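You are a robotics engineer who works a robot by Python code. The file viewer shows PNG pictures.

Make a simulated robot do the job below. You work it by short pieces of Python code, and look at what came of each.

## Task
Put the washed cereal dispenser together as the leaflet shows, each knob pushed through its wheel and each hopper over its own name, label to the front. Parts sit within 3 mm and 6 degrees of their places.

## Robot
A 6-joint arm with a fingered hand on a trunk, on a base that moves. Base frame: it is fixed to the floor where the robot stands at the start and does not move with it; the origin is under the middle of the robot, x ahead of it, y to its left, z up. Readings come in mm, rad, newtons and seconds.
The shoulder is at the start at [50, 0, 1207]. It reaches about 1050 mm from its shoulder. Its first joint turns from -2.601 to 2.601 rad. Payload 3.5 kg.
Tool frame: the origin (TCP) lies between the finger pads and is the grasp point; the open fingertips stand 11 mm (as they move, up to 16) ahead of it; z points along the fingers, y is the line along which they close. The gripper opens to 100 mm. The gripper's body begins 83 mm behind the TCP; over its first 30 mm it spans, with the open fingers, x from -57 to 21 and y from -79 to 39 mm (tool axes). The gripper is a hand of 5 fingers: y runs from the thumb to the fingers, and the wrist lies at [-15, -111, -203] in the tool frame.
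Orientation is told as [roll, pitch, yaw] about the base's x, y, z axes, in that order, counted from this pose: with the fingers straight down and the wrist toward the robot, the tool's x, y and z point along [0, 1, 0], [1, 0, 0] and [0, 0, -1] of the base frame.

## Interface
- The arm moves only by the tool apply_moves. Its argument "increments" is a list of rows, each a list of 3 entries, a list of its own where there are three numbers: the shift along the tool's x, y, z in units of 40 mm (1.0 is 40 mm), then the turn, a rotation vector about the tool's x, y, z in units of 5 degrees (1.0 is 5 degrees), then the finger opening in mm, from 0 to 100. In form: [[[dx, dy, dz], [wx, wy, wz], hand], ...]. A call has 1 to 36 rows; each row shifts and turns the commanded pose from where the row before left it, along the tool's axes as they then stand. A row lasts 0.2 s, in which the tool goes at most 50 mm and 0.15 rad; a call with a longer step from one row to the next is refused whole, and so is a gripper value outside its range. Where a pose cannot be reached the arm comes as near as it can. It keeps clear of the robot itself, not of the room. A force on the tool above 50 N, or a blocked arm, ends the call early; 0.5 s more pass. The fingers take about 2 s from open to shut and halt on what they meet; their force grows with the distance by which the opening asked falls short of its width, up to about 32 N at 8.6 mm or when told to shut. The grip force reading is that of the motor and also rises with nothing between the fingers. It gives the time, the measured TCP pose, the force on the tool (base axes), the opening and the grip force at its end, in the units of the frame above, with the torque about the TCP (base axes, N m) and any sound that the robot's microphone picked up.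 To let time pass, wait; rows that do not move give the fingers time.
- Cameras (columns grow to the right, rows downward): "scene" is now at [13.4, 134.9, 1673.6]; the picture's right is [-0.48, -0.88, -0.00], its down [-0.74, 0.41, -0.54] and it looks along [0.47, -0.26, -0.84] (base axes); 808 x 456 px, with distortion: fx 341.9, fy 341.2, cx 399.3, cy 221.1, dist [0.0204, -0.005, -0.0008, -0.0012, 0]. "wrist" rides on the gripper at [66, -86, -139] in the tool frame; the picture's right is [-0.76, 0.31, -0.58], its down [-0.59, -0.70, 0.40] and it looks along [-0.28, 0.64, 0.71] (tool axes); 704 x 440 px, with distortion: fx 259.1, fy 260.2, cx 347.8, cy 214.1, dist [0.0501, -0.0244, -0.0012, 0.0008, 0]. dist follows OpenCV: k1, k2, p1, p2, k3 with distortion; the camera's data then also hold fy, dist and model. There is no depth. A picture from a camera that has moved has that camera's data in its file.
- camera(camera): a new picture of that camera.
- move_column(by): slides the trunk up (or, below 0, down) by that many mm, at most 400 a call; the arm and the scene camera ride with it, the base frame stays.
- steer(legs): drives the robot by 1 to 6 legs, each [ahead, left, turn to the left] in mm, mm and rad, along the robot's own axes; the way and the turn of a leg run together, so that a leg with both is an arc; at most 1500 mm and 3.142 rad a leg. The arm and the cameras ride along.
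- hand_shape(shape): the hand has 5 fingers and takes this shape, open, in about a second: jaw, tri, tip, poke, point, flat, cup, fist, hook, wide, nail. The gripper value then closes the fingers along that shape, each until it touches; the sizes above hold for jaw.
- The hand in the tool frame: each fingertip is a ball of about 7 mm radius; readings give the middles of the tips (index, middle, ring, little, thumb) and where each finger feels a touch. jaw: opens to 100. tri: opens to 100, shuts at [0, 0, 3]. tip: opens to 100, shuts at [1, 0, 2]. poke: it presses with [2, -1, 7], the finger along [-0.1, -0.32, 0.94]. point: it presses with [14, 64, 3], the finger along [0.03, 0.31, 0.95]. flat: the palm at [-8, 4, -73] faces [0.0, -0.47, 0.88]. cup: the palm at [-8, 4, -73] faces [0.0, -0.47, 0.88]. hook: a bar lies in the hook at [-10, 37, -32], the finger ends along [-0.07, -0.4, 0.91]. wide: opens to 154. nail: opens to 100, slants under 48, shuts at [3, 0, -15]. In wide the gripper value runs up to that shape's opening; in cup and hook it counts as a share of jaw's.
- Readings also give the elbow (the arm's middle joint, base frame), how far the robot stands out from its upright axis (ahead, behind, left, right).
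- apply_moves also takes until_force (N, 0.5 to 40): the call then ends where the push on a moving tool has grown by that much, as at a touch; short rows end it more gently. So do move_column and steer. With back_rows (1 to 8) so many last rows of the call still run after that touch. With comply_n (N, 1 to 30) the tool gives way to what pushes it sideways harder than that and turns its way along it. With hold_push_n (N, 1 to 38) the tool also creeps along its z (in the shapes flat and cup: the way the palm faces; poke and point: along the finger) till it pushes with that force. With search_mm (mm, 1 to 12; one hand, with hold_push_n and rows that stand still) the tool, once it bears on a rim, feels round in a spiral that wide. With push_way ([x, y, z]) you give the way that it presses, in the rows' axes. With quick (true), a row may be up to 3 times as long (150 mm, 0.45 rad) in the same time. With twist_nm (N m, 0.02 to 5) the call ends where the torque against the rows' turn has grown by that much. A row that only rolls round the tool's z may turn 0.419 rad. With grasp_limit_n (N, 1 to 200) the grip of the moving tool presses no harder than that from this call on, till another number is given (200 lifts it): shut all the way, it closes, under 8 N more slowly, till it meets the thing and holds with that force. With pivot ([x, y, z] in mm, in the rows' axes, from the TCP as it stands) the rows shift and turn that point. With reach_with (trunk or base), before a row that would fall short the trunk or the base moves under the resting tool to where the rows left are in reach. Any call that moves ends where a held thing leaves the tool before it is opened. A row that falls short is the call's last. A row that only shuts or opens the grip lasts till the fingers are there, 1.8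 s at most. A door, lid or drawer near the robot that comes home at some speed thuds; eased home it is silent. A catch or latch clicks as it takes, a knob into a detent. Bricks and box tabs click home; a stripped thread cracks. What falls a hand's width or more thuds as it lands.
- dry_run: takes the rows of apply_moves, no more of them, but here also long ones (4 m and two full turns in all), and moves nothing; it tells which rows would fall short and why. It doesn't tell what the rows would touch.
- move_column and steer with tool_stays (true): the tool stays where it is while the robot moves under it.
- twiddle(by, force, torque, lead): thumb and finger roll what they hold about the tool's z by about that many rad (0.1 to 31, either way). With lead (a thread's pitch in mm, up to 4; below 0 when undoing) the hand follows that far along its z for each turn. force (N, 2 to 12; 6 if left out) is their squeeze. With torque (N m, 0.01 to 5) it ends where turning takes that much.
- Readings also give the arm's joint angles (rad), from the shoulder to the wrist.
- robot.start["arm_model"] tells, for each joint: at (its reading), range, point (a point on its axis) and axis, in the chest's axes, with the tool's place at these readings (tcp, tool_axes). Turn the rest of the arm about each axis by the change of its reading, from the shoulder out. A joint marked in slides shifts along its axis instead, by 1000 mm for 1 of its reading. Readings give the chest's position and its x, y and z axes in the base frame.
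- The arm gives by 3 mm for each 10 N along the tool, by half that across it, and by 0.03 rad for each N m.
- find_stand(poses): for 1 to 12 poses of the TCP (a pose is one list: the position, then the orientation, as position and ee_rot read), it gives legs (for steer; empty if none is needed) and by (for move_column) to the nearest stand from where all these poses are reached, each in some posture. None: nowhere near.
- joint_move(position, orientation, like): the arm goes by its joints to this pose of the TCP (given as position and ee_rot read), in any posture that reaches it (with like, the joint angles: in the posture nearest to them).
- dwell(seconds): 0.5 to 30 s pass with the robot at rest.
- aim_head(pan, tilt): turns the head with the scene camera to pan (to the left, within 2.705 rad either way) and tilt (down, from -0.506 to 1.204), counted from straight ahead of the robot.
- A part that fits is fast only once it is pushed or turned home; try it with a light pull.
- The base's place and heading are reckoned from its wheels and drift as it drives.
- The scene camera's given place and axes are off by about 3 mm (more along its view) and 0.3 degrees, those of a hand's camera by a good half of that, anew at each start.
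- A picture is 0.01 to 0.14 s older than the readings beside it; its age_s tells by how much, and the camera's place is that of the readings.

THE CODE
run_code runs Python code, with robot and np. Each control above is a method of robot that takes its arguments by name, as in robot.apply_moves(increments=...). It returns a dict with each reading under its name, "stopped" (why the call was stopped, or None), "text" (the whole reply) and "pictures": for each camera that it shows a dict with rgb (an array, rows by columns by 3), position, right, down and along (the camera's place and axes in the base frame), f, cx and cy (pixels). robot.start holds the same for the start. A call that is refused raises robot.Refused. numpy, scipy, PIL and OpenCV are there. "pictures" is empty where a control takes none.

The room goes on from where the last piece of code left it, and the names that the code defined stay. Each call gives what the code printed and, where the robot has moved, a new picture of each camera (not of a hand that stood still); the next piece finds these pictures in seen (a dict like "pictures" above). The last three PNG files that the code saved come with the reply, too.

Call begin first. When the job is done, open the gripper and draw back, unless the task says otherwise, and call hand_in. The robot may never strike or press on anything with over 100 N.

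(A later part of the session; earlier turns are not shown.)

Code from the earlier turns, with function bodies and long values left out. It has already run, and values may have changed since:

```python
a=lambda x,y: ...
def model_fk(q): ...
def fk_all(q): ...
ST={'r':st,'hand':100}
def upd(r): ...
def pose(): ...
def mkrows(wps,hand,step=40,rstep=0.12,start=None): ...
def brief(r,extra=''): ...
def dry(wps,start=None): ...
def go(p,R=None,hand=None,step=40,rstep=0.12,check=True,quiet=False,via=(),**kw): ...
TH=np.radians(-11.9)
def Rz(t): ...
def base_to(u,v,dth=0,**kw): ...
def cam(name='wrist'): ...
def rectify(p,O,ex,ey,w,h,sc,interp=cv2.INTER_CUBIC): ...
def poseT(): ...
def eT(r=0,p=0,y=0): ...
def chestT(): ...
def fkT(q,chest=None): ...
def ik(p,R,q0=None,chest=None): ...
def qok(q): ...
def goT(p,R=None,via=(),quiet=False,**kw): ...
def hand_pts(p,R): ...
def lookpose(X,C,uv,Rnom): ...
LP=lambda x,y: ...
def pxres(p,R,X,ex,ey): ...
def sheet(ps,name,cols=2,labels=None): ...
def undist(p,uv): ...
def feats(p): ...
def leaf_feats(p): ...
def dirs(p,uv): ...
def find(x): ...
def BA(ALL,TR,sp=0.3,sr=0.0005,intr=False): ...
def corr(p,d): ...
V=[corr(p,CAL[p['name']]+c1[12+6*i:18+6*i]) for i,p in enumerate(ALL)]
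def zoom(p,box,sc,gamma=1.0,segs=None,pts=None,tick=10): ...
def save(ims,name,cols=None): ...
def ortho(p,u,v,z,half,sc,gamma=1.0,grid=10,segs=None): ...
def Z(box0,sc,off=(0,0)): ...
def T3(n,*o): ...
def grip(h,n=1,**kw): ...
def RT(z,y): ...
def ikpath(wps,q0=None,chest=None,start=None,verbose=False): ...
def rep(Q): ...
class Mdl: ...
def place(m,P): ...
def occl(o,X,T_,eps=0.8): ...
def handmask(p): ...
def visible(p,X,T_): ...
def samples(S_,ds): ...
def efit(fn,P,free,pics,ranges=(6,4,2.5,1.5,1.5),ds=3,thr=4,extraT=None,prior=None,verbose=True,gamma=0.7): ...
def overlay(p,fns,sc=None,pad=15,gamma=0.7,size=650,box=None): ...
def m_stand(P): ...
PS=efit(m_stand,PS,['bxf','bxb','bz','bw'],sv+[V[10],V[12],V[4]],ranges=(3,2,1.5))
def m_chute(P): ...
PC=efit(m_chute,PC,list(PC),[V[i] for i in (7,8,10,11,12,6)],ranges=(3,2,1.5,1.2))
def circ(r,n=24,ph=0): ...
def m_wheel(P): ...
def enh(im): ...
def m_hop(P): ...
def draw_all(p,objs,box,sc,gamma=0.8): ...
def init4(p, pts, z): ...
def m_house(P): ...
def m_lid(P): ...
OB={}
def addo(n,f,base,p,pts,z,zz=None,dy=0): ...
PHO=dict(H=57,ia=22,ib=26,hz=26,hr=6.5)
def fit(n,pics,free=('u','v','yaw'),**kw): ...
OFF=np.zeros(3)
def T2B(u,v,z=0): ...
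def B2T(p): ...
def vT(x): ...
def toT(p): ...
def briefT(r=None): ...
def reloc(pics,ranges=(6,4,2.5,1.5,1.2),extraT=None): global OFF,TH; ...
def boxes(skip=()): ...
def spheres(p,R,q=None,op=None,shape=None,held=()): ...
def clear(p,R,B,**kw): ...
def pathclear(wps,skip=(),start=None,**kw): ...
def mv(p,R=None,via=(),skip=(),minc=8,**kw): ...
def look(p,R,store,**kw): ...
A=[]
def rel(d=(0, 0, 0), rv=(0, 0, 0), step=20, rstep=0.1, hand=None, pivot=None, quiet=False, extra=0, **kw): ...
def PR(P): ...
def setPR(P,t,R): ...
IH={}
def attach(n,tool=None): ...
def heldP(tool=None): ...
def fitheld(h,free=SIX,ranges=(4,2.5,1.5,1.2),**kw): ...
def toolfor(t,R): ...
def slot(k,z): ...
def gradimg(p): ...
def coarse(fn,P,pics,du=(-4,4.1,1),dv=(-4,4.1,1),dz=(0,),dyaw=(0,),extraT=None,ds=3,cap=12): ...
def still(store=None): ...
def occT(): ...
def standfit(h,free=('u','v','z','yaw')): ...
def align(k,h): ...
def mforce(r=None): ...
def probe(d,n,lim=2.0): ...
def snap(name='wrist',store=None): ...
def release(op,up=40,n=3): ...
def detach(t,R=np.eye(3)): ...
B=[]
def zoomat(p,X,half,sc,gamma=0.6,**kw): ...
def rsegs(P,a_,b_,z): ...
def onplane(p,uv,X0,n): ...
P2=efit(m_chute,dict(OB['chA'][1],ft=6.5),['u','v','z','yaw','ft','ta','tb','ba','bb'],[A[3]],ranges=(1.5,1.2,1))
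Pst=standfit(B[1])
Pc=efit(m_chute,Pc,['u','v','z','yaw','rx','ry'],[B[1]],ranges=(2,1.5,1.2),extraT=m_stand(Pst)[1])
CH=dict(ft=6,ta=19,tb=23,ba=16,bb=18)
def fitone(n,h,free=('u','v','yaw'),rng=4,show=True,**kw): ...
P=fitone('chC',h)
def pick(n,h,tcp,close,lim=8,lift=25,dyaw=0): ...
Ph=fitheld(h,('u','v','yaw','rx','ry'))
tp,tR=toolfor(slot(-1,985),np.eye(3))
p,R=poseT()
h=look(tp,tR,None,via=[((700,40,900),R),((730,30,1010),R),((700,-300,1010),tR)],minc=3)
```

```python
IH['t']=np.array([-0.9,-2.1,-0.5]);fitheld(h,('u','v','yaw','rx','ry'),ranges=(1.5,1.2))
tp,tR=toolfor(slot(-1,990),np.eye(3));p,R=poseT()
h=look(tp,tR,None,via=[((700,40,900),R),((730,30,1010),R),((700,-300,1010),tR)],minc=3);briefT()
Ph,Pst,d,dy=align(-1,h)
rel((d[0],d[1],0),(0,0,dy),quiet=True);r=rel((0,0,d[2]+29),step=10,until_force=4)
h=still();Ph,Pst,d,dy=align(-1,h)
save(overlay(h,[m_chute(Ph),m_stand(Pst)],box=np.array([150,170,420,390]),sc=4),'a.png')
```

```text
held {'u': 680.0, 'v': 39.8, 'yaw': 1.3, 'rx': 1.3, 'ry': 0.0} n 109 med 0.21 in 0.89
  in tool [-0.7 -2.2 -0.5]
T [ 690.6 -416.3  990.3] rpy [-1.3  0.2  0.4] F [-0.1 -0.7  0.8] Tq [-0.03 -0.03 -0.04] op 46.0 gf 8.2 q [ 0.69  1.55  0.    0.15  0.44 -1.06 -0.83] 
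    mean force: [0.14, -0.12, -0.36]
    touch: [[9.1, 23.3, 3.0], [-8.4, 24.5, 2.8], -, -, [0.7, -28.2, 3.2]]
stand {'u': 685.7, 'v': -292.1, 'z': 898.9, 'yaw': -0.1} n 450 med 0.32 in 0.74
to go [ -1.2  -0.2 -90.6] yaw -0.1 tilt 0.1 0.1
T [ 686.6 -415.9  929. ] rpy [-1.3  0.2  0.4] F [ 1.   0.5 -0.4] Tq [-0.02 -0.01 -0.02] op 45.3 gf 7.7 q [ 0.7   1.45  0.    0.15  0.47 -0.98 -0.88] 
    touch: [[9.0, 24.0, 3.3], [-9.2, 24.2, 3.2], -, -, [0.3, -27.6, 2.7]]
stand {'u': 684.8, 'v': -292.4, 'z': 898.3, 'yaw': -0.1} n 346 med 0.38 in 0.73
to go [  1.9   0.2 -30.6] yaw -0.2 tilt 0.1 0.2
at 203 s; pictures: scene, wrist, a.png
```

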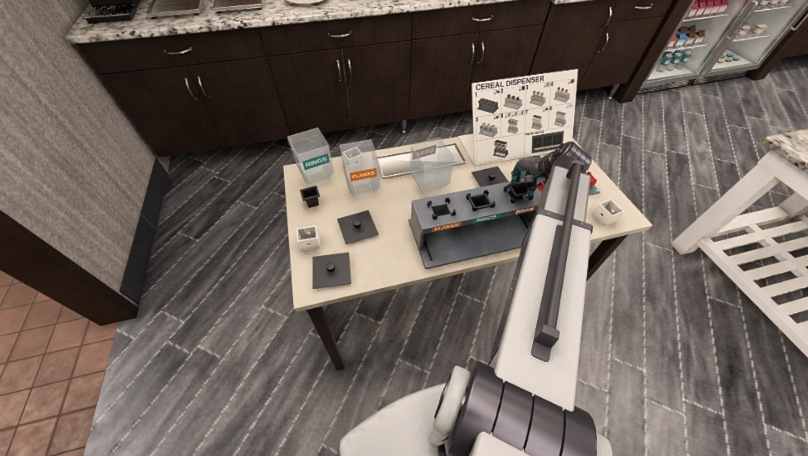

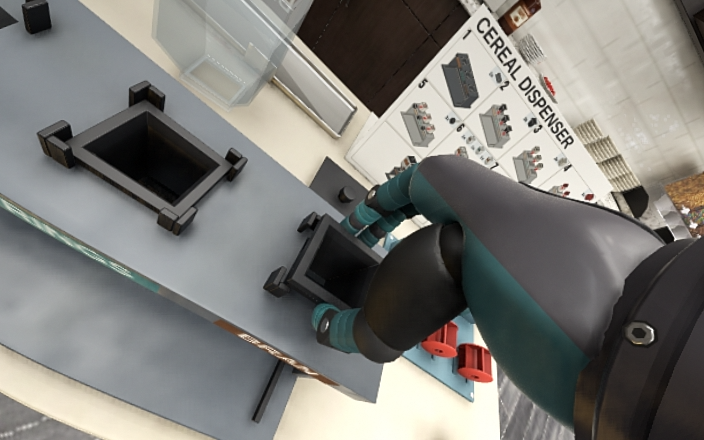

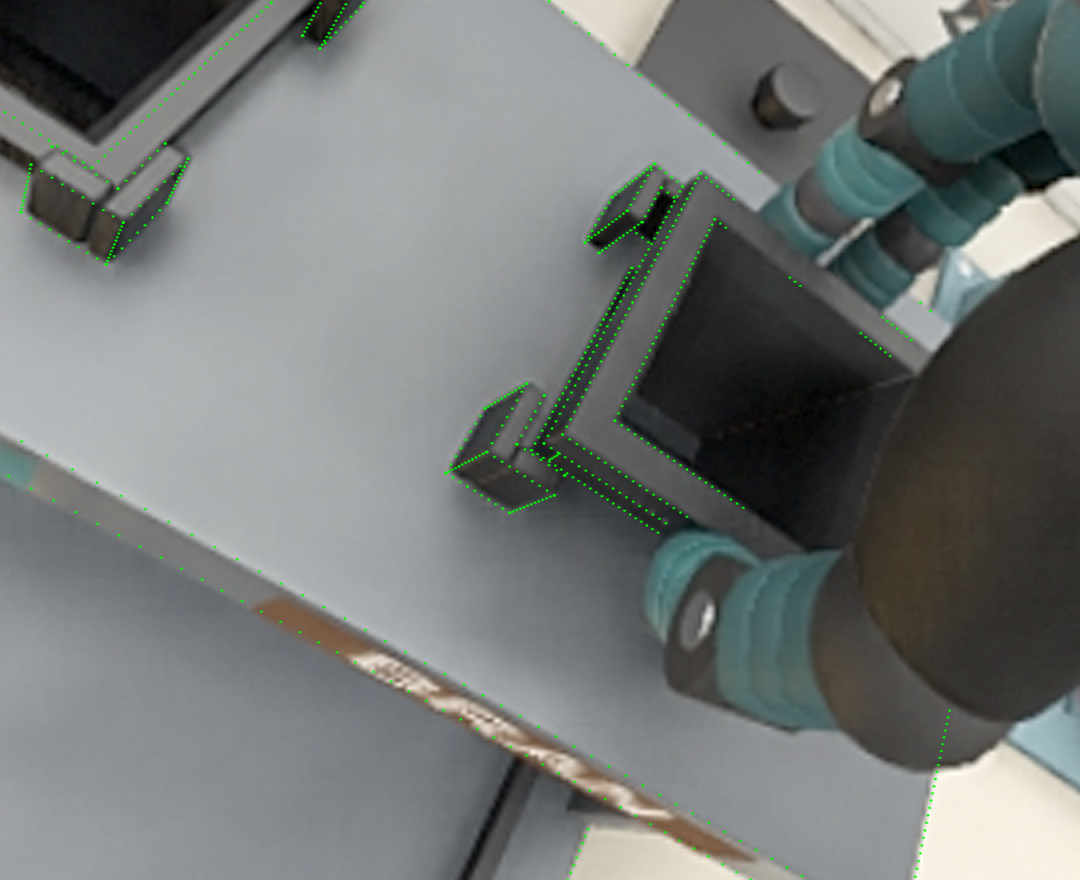

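```python
def feel(depth,step=1.5,fz=2.5,k=0.35,F0=np.zeros(3),axis=(0,0,-1),verbose=True,dead=0.8):
    ax=np.array(axis,float);done=0;corr_=np.zeros(3)
    while done<depth-1e-6:
        st_=min(step,depth-done);r=rel(ax*st_+corr_,quiet=True,extra=4);done+=st_;F=mforce(r)-F0;fa=-F@ax;Fl=F+fa*ax
        corr_=np.clip(k*Fl,-0.8,0.8) if np.linalg.norm(Fl)>dead else np.zeros(3)
        if verbose: print(round(done,1),poseT()[0].round(1),'F',F.round(1),'Tq',vT(r['wrist_torque']).round(2),'op',r['opening'],r['stopped'] or '')
        if fa>fz or r['stopped']: return done,False
    return done,True
rel((d[0],d[1],-3),quiet=True)
h=still();Ph,Pst,d,dy=align(-1,h)
rel((d[0]*0.7,d[1]*0.7,0),quiet=True)
print(feel(-d[2]-6-7))
h=still();Ph,Pst,d,dy=align(-1,h)
save(overlay(h,[m_chute(Ph),m_stand(Pst)],box=np.array([200,170,420,390]),sc=4),'a.png')
```

```text
stand {'u': 687.4, 'v': -292.5, 'z': 899.0, 'yaw': -0.1} n 349 med 0.42 in 0.64
to go [ -0.2   0.4 -27.4] yaw -0.2 tilt 0.1 0.1
1.5 [ 687.3 -418.1  925.8] F [ 0.2 -0.2 -0.5] Tq [0.01 0.01 0.  ] op 45.7 
3.0 [ 687.7 -417.1  922.4] F [ 0.  -0.1 -0.5] Tq [0.   0.   0.02] op 45.4 
4.5 [ 687.3 -416.6  920.9] F [ 1.1 -0.4  0.2] Tq [-0.02  0.05 -0.06] op 45.5 
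6.0 [ 687.7 -415.6  920.2] F [1.  0.2 1.3] Tq [0.02 0.02 0.03] op 45.6 
7.5 [ 689.4 -417.5  918.3] F [0.7 0.6 0.4] Tq [-0.05  0.02  0.05] op 45.6 
9.0 [ 690.1 -417.3  917.3] F [ 0.2 -0.1 -0.3] Tq [-0.04  0.02  0.02] op 45.5 
10.5 [ 689.  -418.6  914.9] F [ 0.1 -0.1 -0.1] Tq [-0.    0.01  0.  ] op 45.5 
12.0 [ 688.8 -418.4  912.8] F [-0.1  0.7 -0.2] Tq [ 0.   -0.02  0.  ] op 45.5 
13.5 [ 689.5 -418.3  912.2] F [0.6 1.2 0.5] Tq [0.   0.04 0.02] op 45.6 
14.4 [ 689.7 -417.9  912.1] F [-0.1 -0.2  2.5] Tq [-0.01  0.08  0.  ] op 45.9 
(np.float64(14.375962156220226), True)
stand {'u': 684.6, 'v': -292.1, 'z': 898.5, 'yaw': -0.1} n 303 med 0.38 in 0.68
to go [ -0.6   0.8 -13. ] yaw -0.2 tilt 0.0 0.3
at 216 s; pictures: scene, wrist, a.png
```

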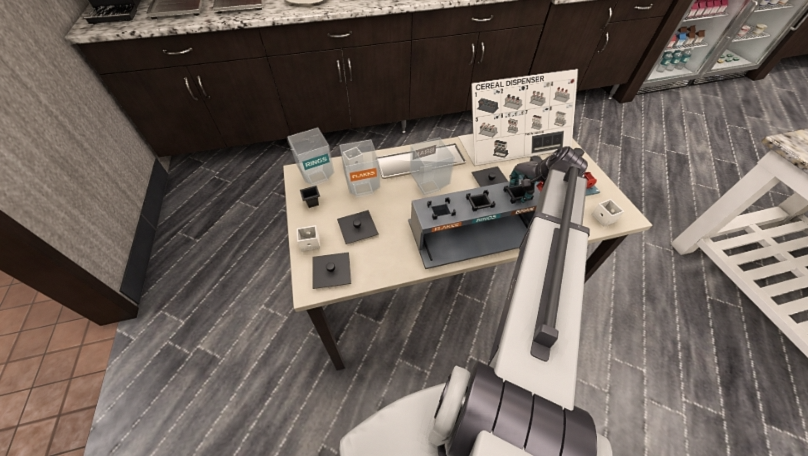

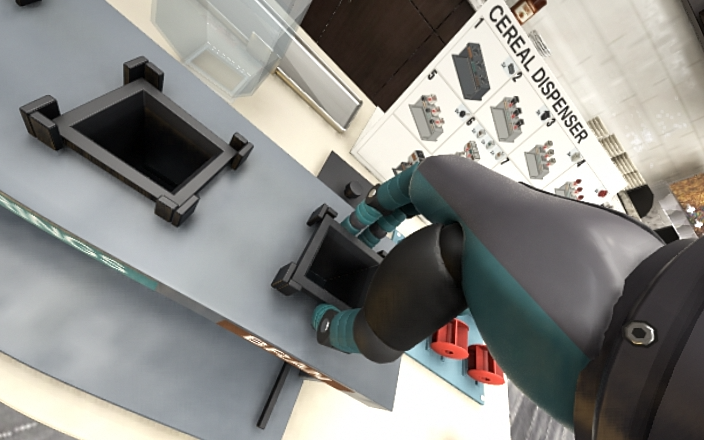

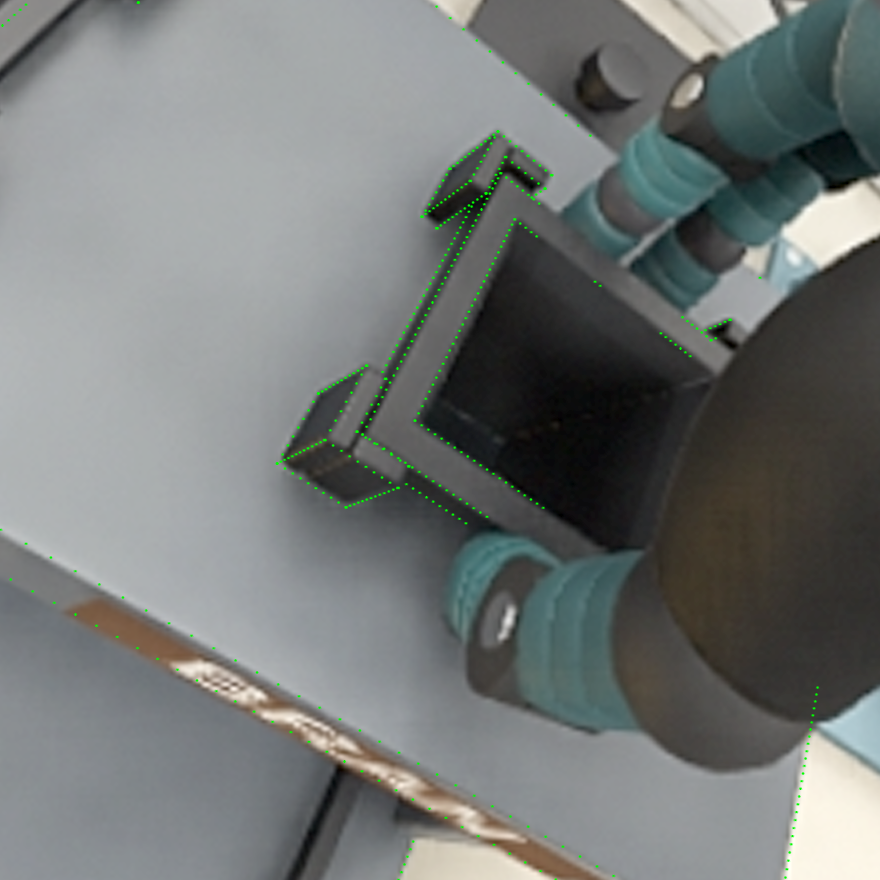

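```python
rel((0,0,1),quiet=True);release(60);detach(slot(-1,904.7))
def checkon(n,h,free=('u','v','z','yaw','rx','ry')):
    Pst=standfit(h);f,P=OB[n];Q=dict(P,u=P['u']+Pst['u']-PS['u'],v=P['v']+Pst['v']-PS['v'],z=P['z']+Pst['z']-PS['z'])
    Q=efit(f,Q,list(free),[h],ranges=(2.5,1.5,1.2),extraT=m_stand(Pst)[1],verbose=False)
    print(n,'off',np.round([Q[k]-P[k]-Pst[k]+PS[k] for k in ('u','v','z','yaw')],1),'tilt',round(Q.get('rx',0),1),round(Q.get('ry',0),1));return Q
h=look((690,-510,980),eT(0,0,0),None,via=[((690,-420,980),eT())]);Q=checkon('chC',h)
save(overlay(h,m_chute(Q),pad=30),'a.png')
mv((720,-50,1050),eT(0,0,-20))
base_to(170,200)
```

```text
T [ 687.9 -416.6  911.1] rpy [-1.3  0.4  0.5] F [-0.3  0.4  1.4] Tq [0.   0.03 0.  ] op 59.4 gf 0.2 q [ 0.69  1.43  0.    0.15  0.47 -0.95 -0.89] 
    mean force: [-0.01, -0.06, 0.48]
    touch: [-, -, -, -, [4.4, -42.0, 11.6]]
stand {'u': 686.6, 'v': -293.0, 'z': 900.3, 'yaw': -0.0} n 360 med 0.28 in 0.78
chC off [ 0.9  0.6  0.5 -0.1] tilt -0.2 -0.2
T [ 719.   -49.3 1048.9] rpy [  0.1  -0.1 -19.5] F [ 0.3 -0.8 -0.6] Tq [-0.   -0.03 -0.01] op 58.9 gf 0.2 q [-0.    1.66  0.    0.03 -0.23 -1.05  0.39] 
base [162.19 200.29   0.  ] -0.21731279929425756 None
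at 227 s; pictures: scene, wrist, a.png
```

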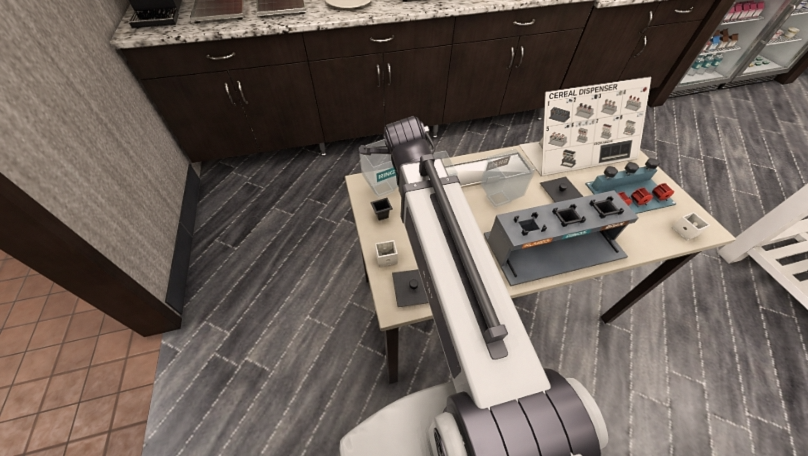

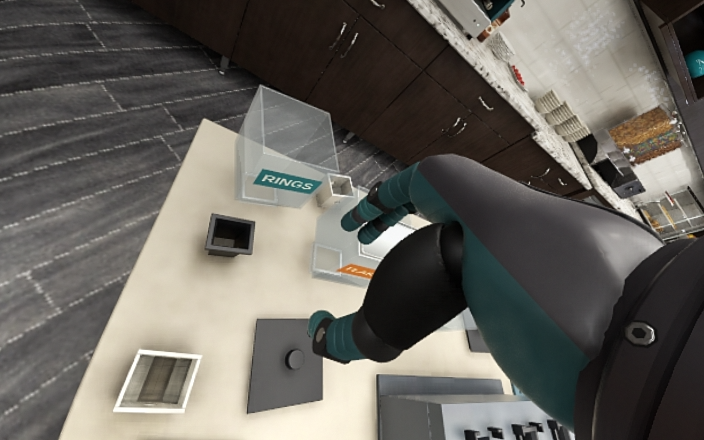

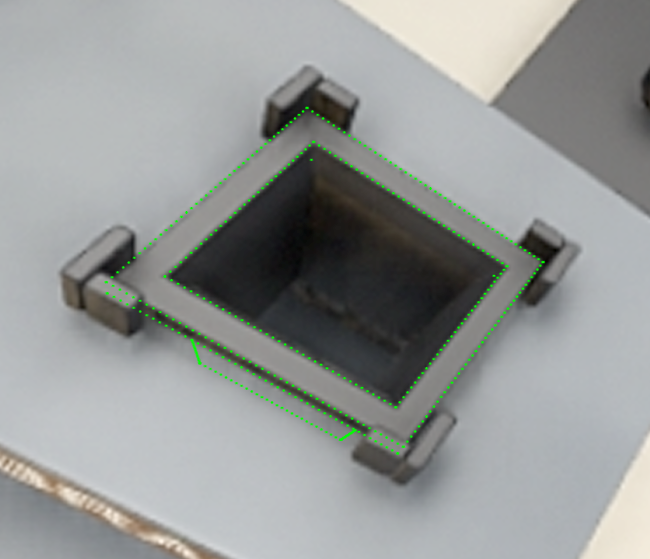

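```python
def reloc(pics):
    global TH,OFF
    ex=np.vstack(occT()) if occT() else None
    P=coarse(m_stand,PS,pics,(-12,12.1,1.2),(-12,12.1,1.2),dyaw=(-0.6,0,0.6),extraT=ex)
    P=efit(m_stand,P,['u','v','yaw'],pics,ranges=(2.5,1.5,1.2),extraT=ex)
    dy=np.radians(P['yaw']-PS['yaw']);cB=T2B(P['u'],P['v'],0);TH=TH+dy;OFF=cB-Rz(TH)@np.array([PS['u'],PS['v'],0])
    print('reloc',round(P['u']-PS['u'],1),round(P['v']-PS['v'],1),round(np.degrees(dy),2))
    for p in pics:
        c=np.array([P['u'],P['v'],0]);c0=np.array([PS['u'],PS['v'],0]);Rr=Rz(-dy)
        p['position']=Rr@(p['position']-c)+c0
        for k in ('right','down','along'): p[k]=Rr@p[k]
        p['tool']=(Rr@(p['tool'][0]-c)+c0,Rr@p['tool'][1])
A=[];look((740,-230,1020),eT(0,0,-30),A);look((700,-150,1020),eT(0,0,-75),A);reloc(A)
P=OB['chA'][1];R=eT(0,0,P['yaw']-90)
print(clear((P['u'],P['v'],816),R,boxes(['chA']),op=76),ik(np.array([P['u'],P['v'],816]),R))
grip(76)
h=look((P['u'],P['v'],848),R,None,via=[((880,P['v'],1020),R),((P['u']-15,P['v'],950),R)]);briefT()
P=fitone('chA',h);print(h['tool'][0])
```

```text
{'u': 684.5, 'v': -293.2, 'yaw': -0.1} n 959 med 0.41 in 0.64
reloc -1.7 0.3 -0.08
(29.7, 'RINGS', [8.0, -10.0, -101.0]) [-0.18  1.31  0.    0.25 -0.66 -1.4   1.77]
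T [941.4 214.1 846.4] rpy [  0.1   0.2 -82.8] F [ 0.7 -0.4 -0.2] Tq [-0.03 -0.03  0.  ] op 75.4 gf 0.0 q [-0.18  1.35  0.    0.24 -0.65 -1.43  1.74] 
    mean force: [0.18, 0.37, 0.06]
chA {'u': 937.2, 'v': 213.9, 'yaw': 6.6} n 169 med 0.23 in 0.79
[940.24 213.87 846.61]
at 240 s; pictures: scene, wrist, a.png
```

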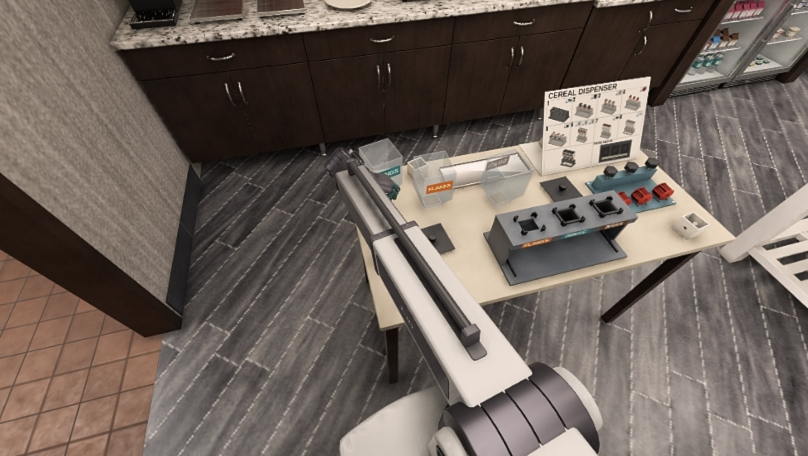

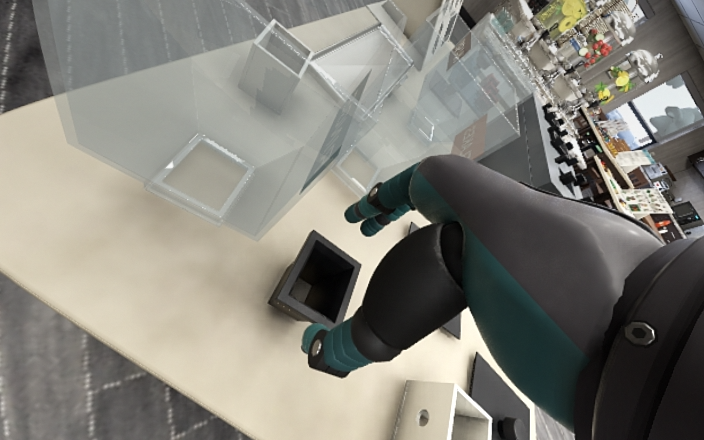

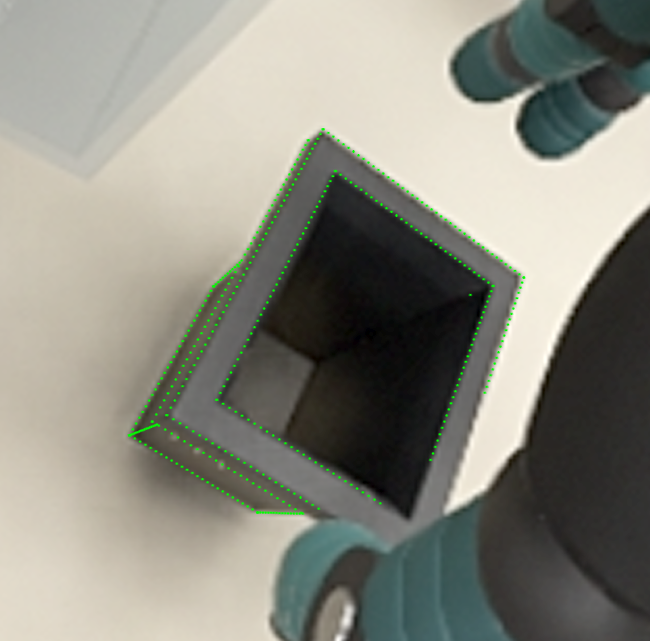

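```python
R=poseT()[1]
h=pick('chA',h,np.array([P['u'],P['v'],816.8])+R[:,1]*1.8,50)
IH['t'][2]=0.5*IH['t'][2]+0.5
Ph=fitheld(h,('u','v','yaw','rx','ry'));save(overlay(h,m_chute(Ph),pad=30),'a.png')
ST['held']=[((0,0,15),38),((0,0,42),24)]
tp,tR=toolfor(slot(1,990),np.eye(3));p,R=poseT()
h=look(tp,tR,None,via=[(p+[-25,0,40],R),((850,214,1010),R),((720,-100,1010),tR)],minc=3);briefT()
Ph,Pst,d,dy=align(1,h)
rel((d[0],d[1],0),(0,0,dy),quiet=True);r=rel((0,0,d[2]+29),step=10,until_force=4)
h=still();Ph,Pst,d,dy=align(1,h)
save(overlay(h,[m_chute(Ph),m_stand(Pst)],box=np.array([150,170,420,390]),sc=4),'b.png')
```

```text
tool [938.  213.1 818.8]
T [937.9 212.  819.6] rpy [  0.1   0.1 -82.9] F [-0.2  0.7  0.3] Tq [-0.01 -0.01  0.03] op 55.9 gf 7.6 q [-0.18  1.31  0.    0.25 -0.65 -1.4   1.77] 
    mean force: [-0.1, 0.03, 0.23]
    touch: [[8.7, 30.0, 2.7], [-8.3, 29.6, 2.7], -, -, [0.1, -29.7, 3.0]]
T [937.2 213.6 845.3] rpy [  0.1   0.1 -82.9] F [ 0.5 -0.1  0.5] Tq [0.02 0.   0.03] op 55.6 gf 8.2 q [-0.18  1.35  0.    0.24 -0.65 -1.42  1.75] 
    touch: [[9.3, 30.1, 3.4], [-7.6, 29.4, 3.6], -, -, [0.9, -30.1, 3.3]]
held {'u': 937.6, 'v': 213.4, 'yaw': 7.6, 'rx': 0.5, 'ry': -0.5} n 128 med 0.2 in 0.81
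  in tool [ 0.  -1.2  2. ]
T [ 685.8 -167.8  991.4] rpy [ -0.5  -0.5 -90.3] F [ 0.6  0.5 -0.9] Tq [-0.02 -0.    0.02] op 55.6 gf 7.8 q [ 0.5   1.54  0.    0.04 -0.6  -1.26  1.18] 
    mean force: [-0.05, -0.49, -0.23]
    touch: [[9.3, 30.0, 2.8], [-8.5, 29.9, 3.5], -, -, [1.3, -30.5, 3.5]]
stand {'u': 686.5, 'v': -292.2, 'z': 899.3, 'yaw': 0.0} n 630 med 0.29 in 0.78
to go [  0.7  -0.8 -88.9] yaw 0.0 tilt -0.2 0.1
T [ 686.3 -169.5  930.4] rpy [ -0.5  -0.6 -90.3] F [ 0.1  0.5 -0.6] Tq [-0.02 -0.01  0.01] op 55.6 gf 7.9 q [ 0.5   1.43  0.    0.05 -0.63 -1.16  1.24] 
    touch: [[8.7, 29.3, 3.4], [-7.7, 30.0, 2.3], -, -, [0.8, -29.9, 2.8]]
stand {'u': 685.6, 'v': -293.4, 'z': 900.6, 'yaw': 0.1} n 555 med 0.3 in 0.74
to go [ -0.9   0.9 -27.9] yaw 0.0 tilt -0.2 0.3
at 254 s; pictures: scene, wrist, a.png, b.png
```

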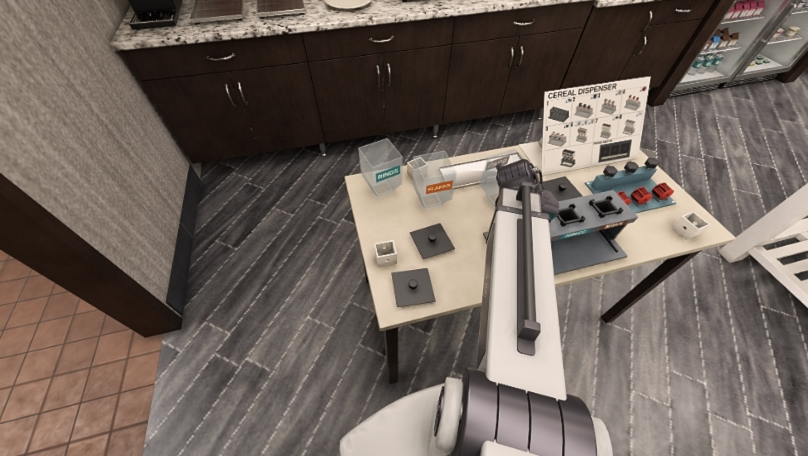

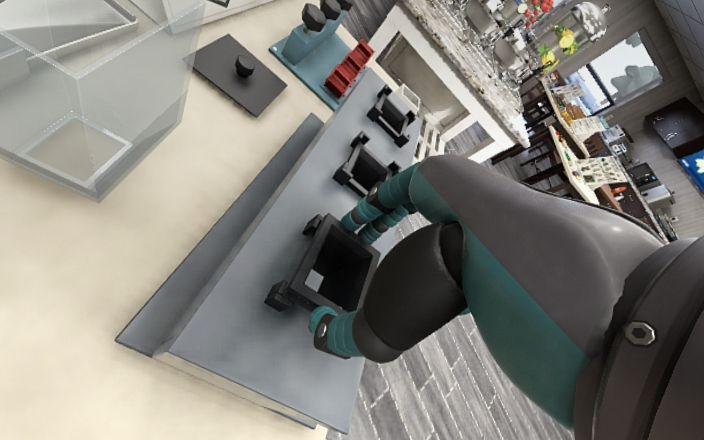

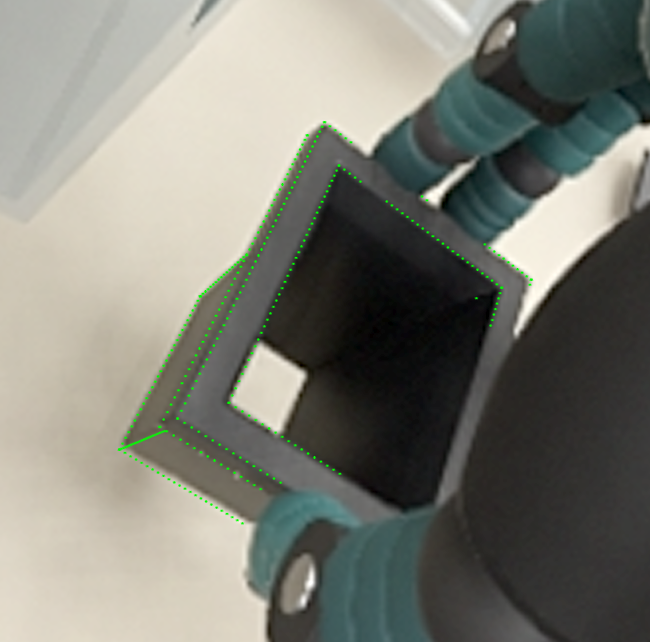

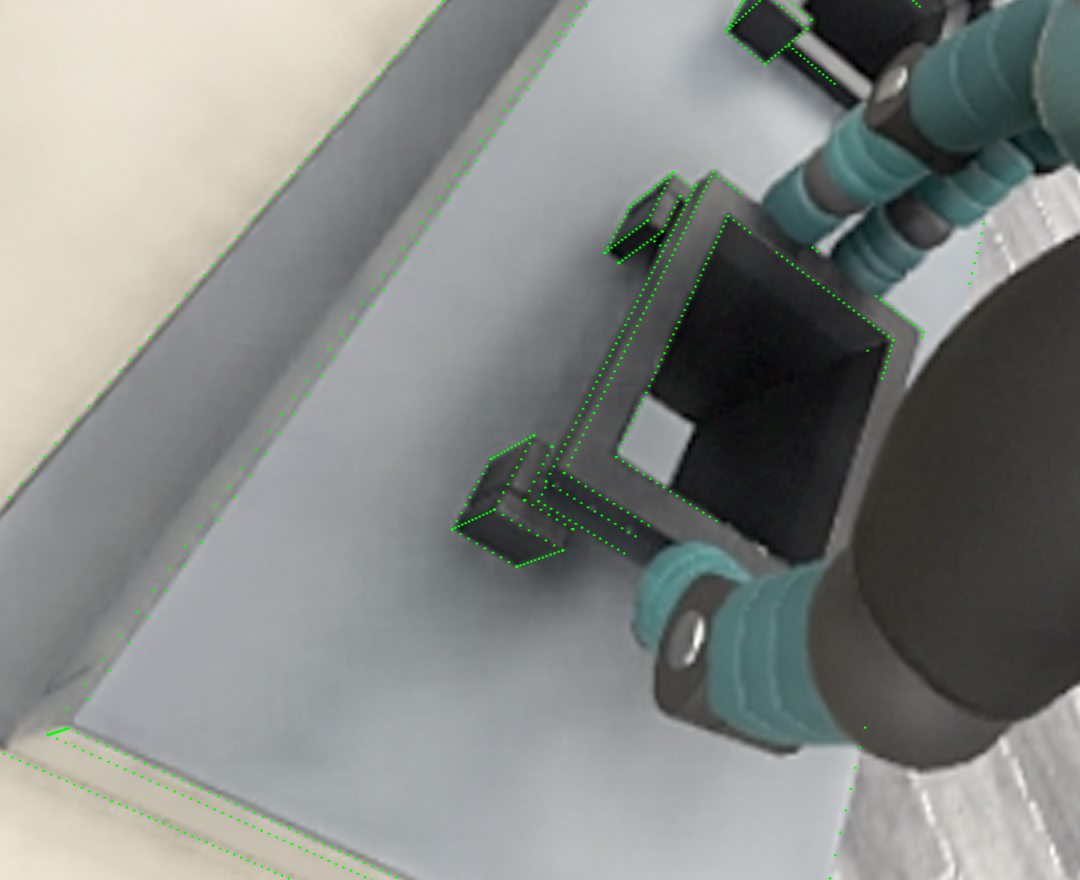

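```python
rel((d[0]*0.7,d[1]*0.5,-2),quiet=True)
print(feel(14.5,fz=1.8))
h=still();Ph,Pst,d,dy=align(1,h)
save(overlay(h,[m_chute(Ph),m_stand(Pst)],box=np.array([200,170,420,390]),sc=4),'a.png')
```

```text
1.5 [ 687.  -169.6  927. ] F [ 0.1 -0.4 -0.6] Tq [-0.01  0.01  0.01] op 55.6 
3.0 [ 686.  -168.9  923.5] F [-0.7  0.2  0.1] Tq [-0.    0.01  0.02] op 55.4 
4.5 [ 685.4 -169.   924.3] F [ 0.1  0.1 -0.2] Tq [-0.01 -0.01  0.02] op 55.5 
6.0 [ 685.8 -168.5  921.5] F [ 0.   0.8 -0.2] Tq [ 0.01 -0.01  0.05] op 55.5 
7.5 [ 686.6 -169.3  919.5] F [-0.9  1.4  0.4] Tq [-0.02  0.02  0.01] op 55.5 
9.0 [ 685.9 -168.7  919.2] F [ 0.1  0.5 -0.1] Tq [ 0.02 -0.01  0.04] op 55.1 
10.5 [ 684.9 -169.1  918.2] F [-0.3  0.7  0.1] Tq [-0.02 -0.04 -0.01] op 55.3 
12.0 [ 684.8 -167.7  914.5] F [ 1.8 -0.2  0.1] Tq [ 0.02 -0.02  0.04] op 55.1 
13.5 [ 685.2 -167.8  913.2] F [-0.2  1.2  0. ] Tq [-0.02 -0.02  0.05] op 55.0 
14.5 [ 685.1 -168.2  912.9] F [ 0.4 -0.1 -0.4] Tq [-0.02 -0.01 -0.01] op 55.2 
(14.5, True)
stand {'u': 686.0, 'v': -292.6, 'z': 900.0, 'yaw': 0.1} n 578 med 0.34 in 0.73
to go [  0.8  -0.7 -11.6] yaw 0.0 tilt -0.1 0.1
at 267 s; pictures: scene, wrist, a.png
```

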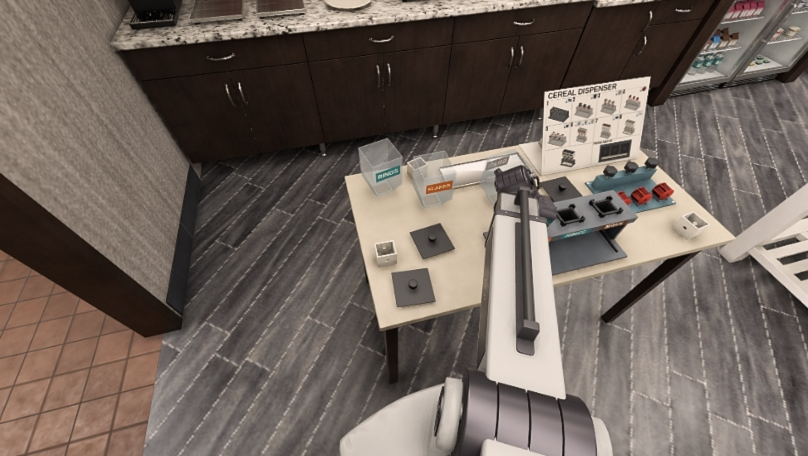

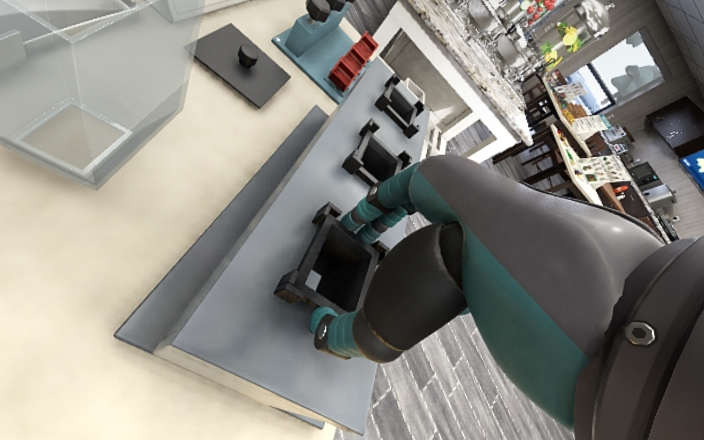

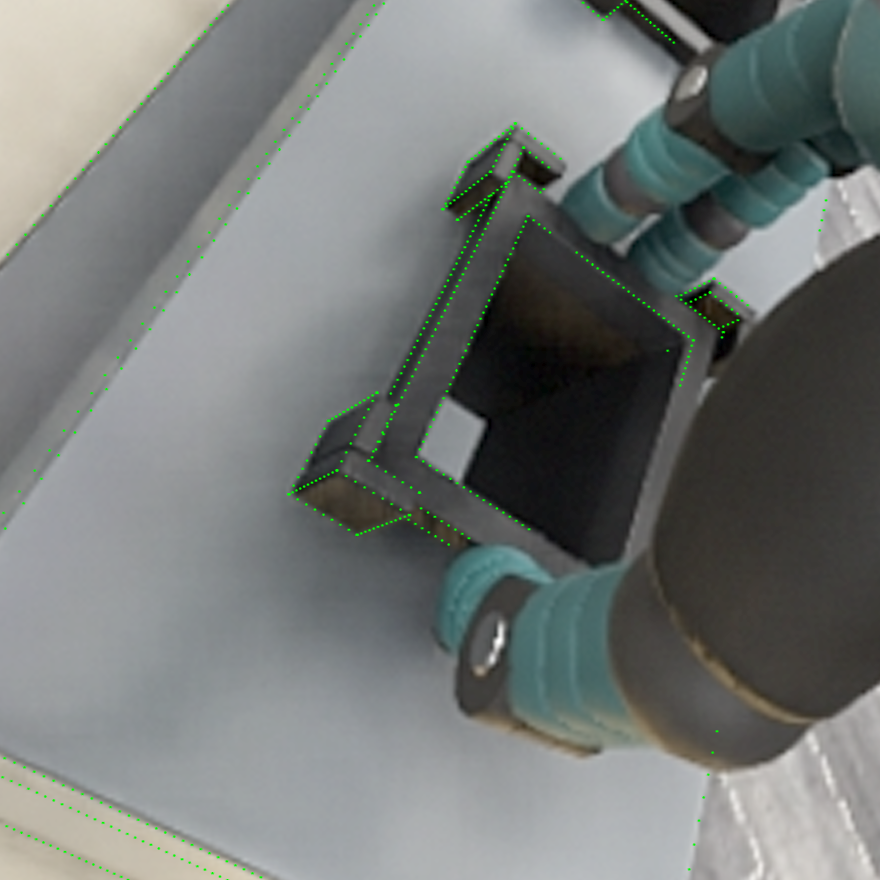

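```python
release(68);detach(slot(1,904.7))
h=look((720,-280,985),eT(0,0,-10),None,via=[((686,-168,990),poseT()[1])]);Q=checkon('chA',h)
save(overlay(h,m_chute(Q),pad=30),'a.png')
P=OB['hoB'][1]
def chest_at(u,v,dth=0,dz=0): return np.array([u,v,1207.+dz]),Rz(np.radians(dth))
for pit in (0,8,12,16):
    R=eT(0,pit,P['yaw']);p=np.array([P['u'],P['v'],806])
    print(pit,clear(p,R,boxes(['hoB']),op=66),ik(p,R,q0=[0,1.4,0,.2,0,-1,0],chest=chest_at(230,0)))
```

```text
T [ 685.1 -168.   913. ] rpy [ -0.5  -0.5 -90.3] F [-0.2  0.3  0.4] Tq [-0.    0.02  0.02] op 68.9 gf 0.1 q [ 0.5   1.4   0.    0.05 -0.64 -1.14  1.26] 
    mean force: [0.01, -0.28, -0.12]
stand {'u': 687.2, 'v': -293.6, 'z': 898.2, 'yaw': -0.1} n 484 med 0.39 in 0.69
chA off [ 0.1  1.  -2.1 -0.3] tilt 1.6 -10.5
0 (-9.3, 'FLAKES', [66.0, -86.0, -143.0]) [ 0.02  1.31  0.    0.27  0.32 -0.71 -0.53]
8 (3.7, 'FLAKES', [66.0, -86.0, -143.0]) [ 0.01  1.33  0.    0.29  0.22 -0.86 -0.44]
12 (12.8, 'FLAKES', [66.0, -86.0, -143.0]) [ 0.    1.34  0.    0.31  0.17 -0.93 -0.41]
16 (22.6, 'FLAKES', [66.0, -86.0, -143.0]) [-0.01  1.35  0.    0.32  0.14 -1.01 -0.38]
at 274 s; pictures: scene, wrist, a.png
```

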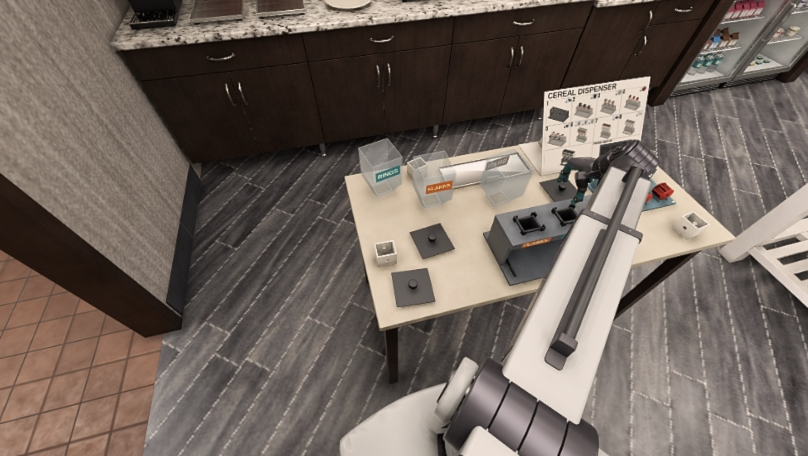

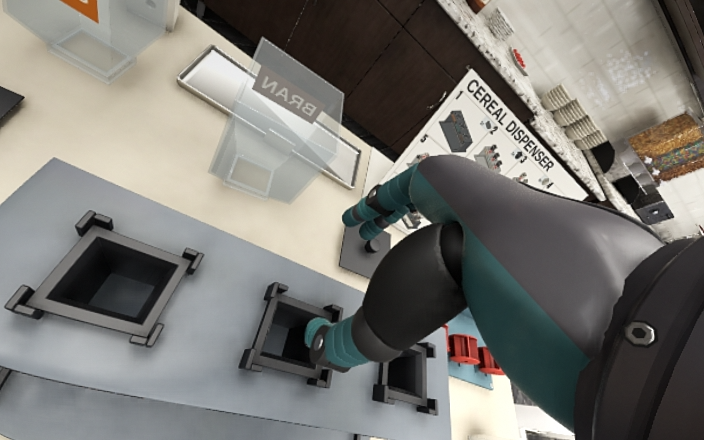

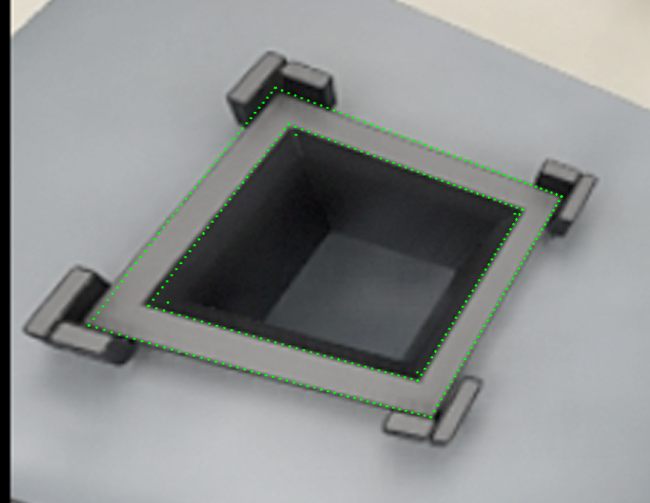

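```python
Q=checkon('chA',h,('u','v','z','yaw'));i1=overlay(h,m_chute(Q),pad=30)
h=look((740,-230,960),eT(0,-25,0),None);Q=checkon('chA',h);i2=overlay(h,m_chute(Q),pad=30)
save([i1,i2],'a.png')
mv((880,150,1050),eT(0,0,0))
base_to(225,10)
A=[];look((790,-330,1010),eT(0,10,0),A);reloc(A)
```

```text
stand {'u': 687.2, 'v': -293.6, 'z': 898.2, 'yaw': -0.1} n 484 med 0.39 in 0.69
chA off [ 0.4  1.  -0.4 -0. ] tilt 0.0 0.0
stand {'u': 687.0, 'v': -294.5, 'z': 899.3, 'yaw': 0.1} n 251 med 0.27 in 0.83
chA off [-0.6  0.6  2.   0. ] tilt 0.2 0.6
T [ 879.6  152.6 1053.2] rpy [-0.3 -0.1  0.3] F [-0.  -0.3  0.1] Tq [ 0.02  0.01 -0.01] op 68.7 gf 0.0 q [ 0.11  1.66  0.    0.08  0.08 -1.02 -0.13] 
base [227.38   8.63   0.  ] -0.2494247397967789 None
{'u': 685.1, 'v': -291.7, 'yaw': 0.0} n 366 med 0.39 in 0.69
reloc -1.1 1.8 0.04
at 283 s; pictures: scene, wrist, a.png
```

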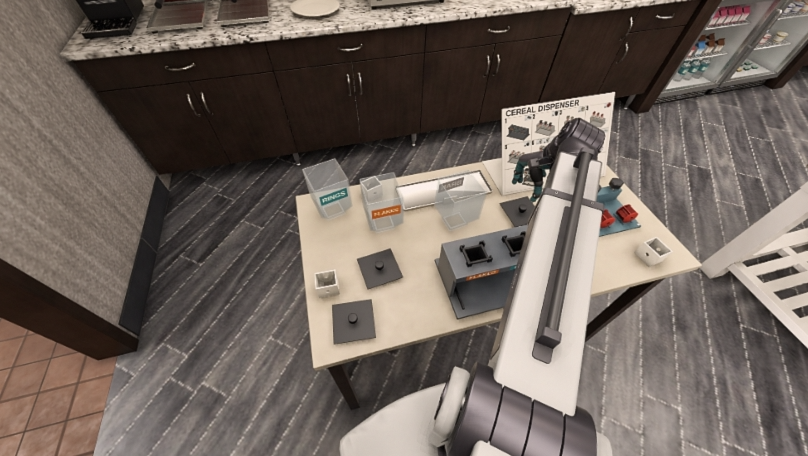

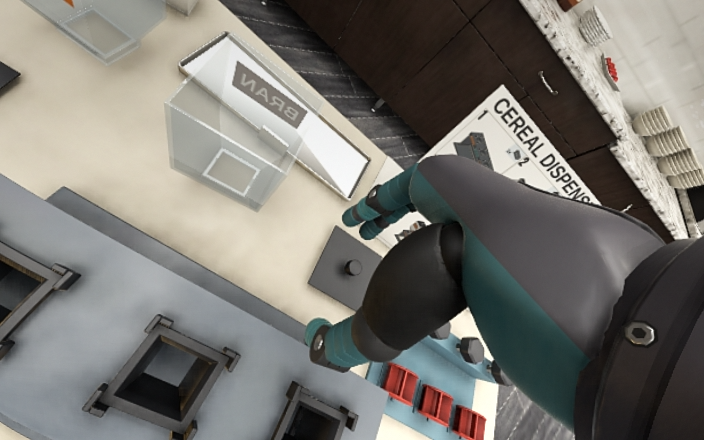

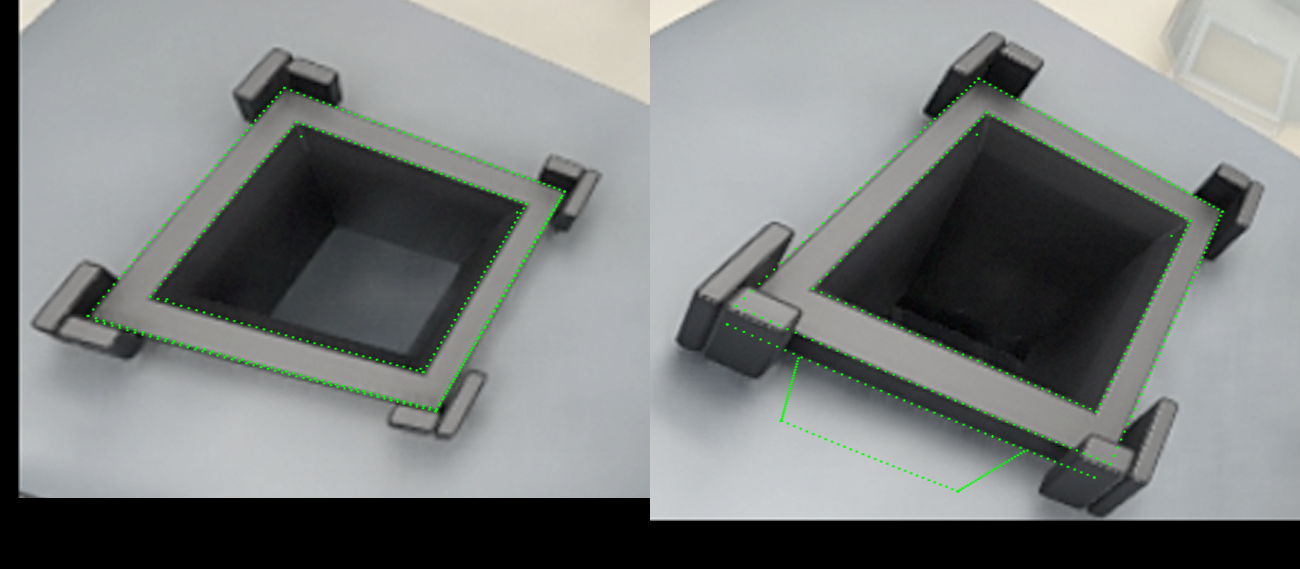

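```python
P=OB['hoB'][1];P.update(PHO);A=[]
look((1020,-90,1010),eT(0,5,10),A,via=[((900,-150,1030),eT(0,5,0))]);look((1075,-45,900),eT(0,14,15),A,via=[((1075,-60,990),eT(0,14,15))])
P=coarse(m_house,P,A,(-8,8.1,1),(-8,8.1,1),dyaw=(-6,-3,0,3,6));OB['hoB']=(m_house,P)
P=fit('hoB',A,('u','v','z','yaw'),ranges=(3,2,1.5));fit('FLAKES',A,ranges=(3,2,1.5),thr=2)
save([overlay(a_,m_house(P),pad=20) for a_ in A],'a.png')
```

```text
hoB {'u': 1107.2, 'v': 35.5, 'z': 815.7, 'yaw': 17.6} n 389 med 0.14 in 0.93
FLAKES {'u': 959.7, 'v': 27.2, 'yaw': 1.4} n 740 med 0.29 in 0.77
at 289 s; pictures: scene, wrist, a.png
```

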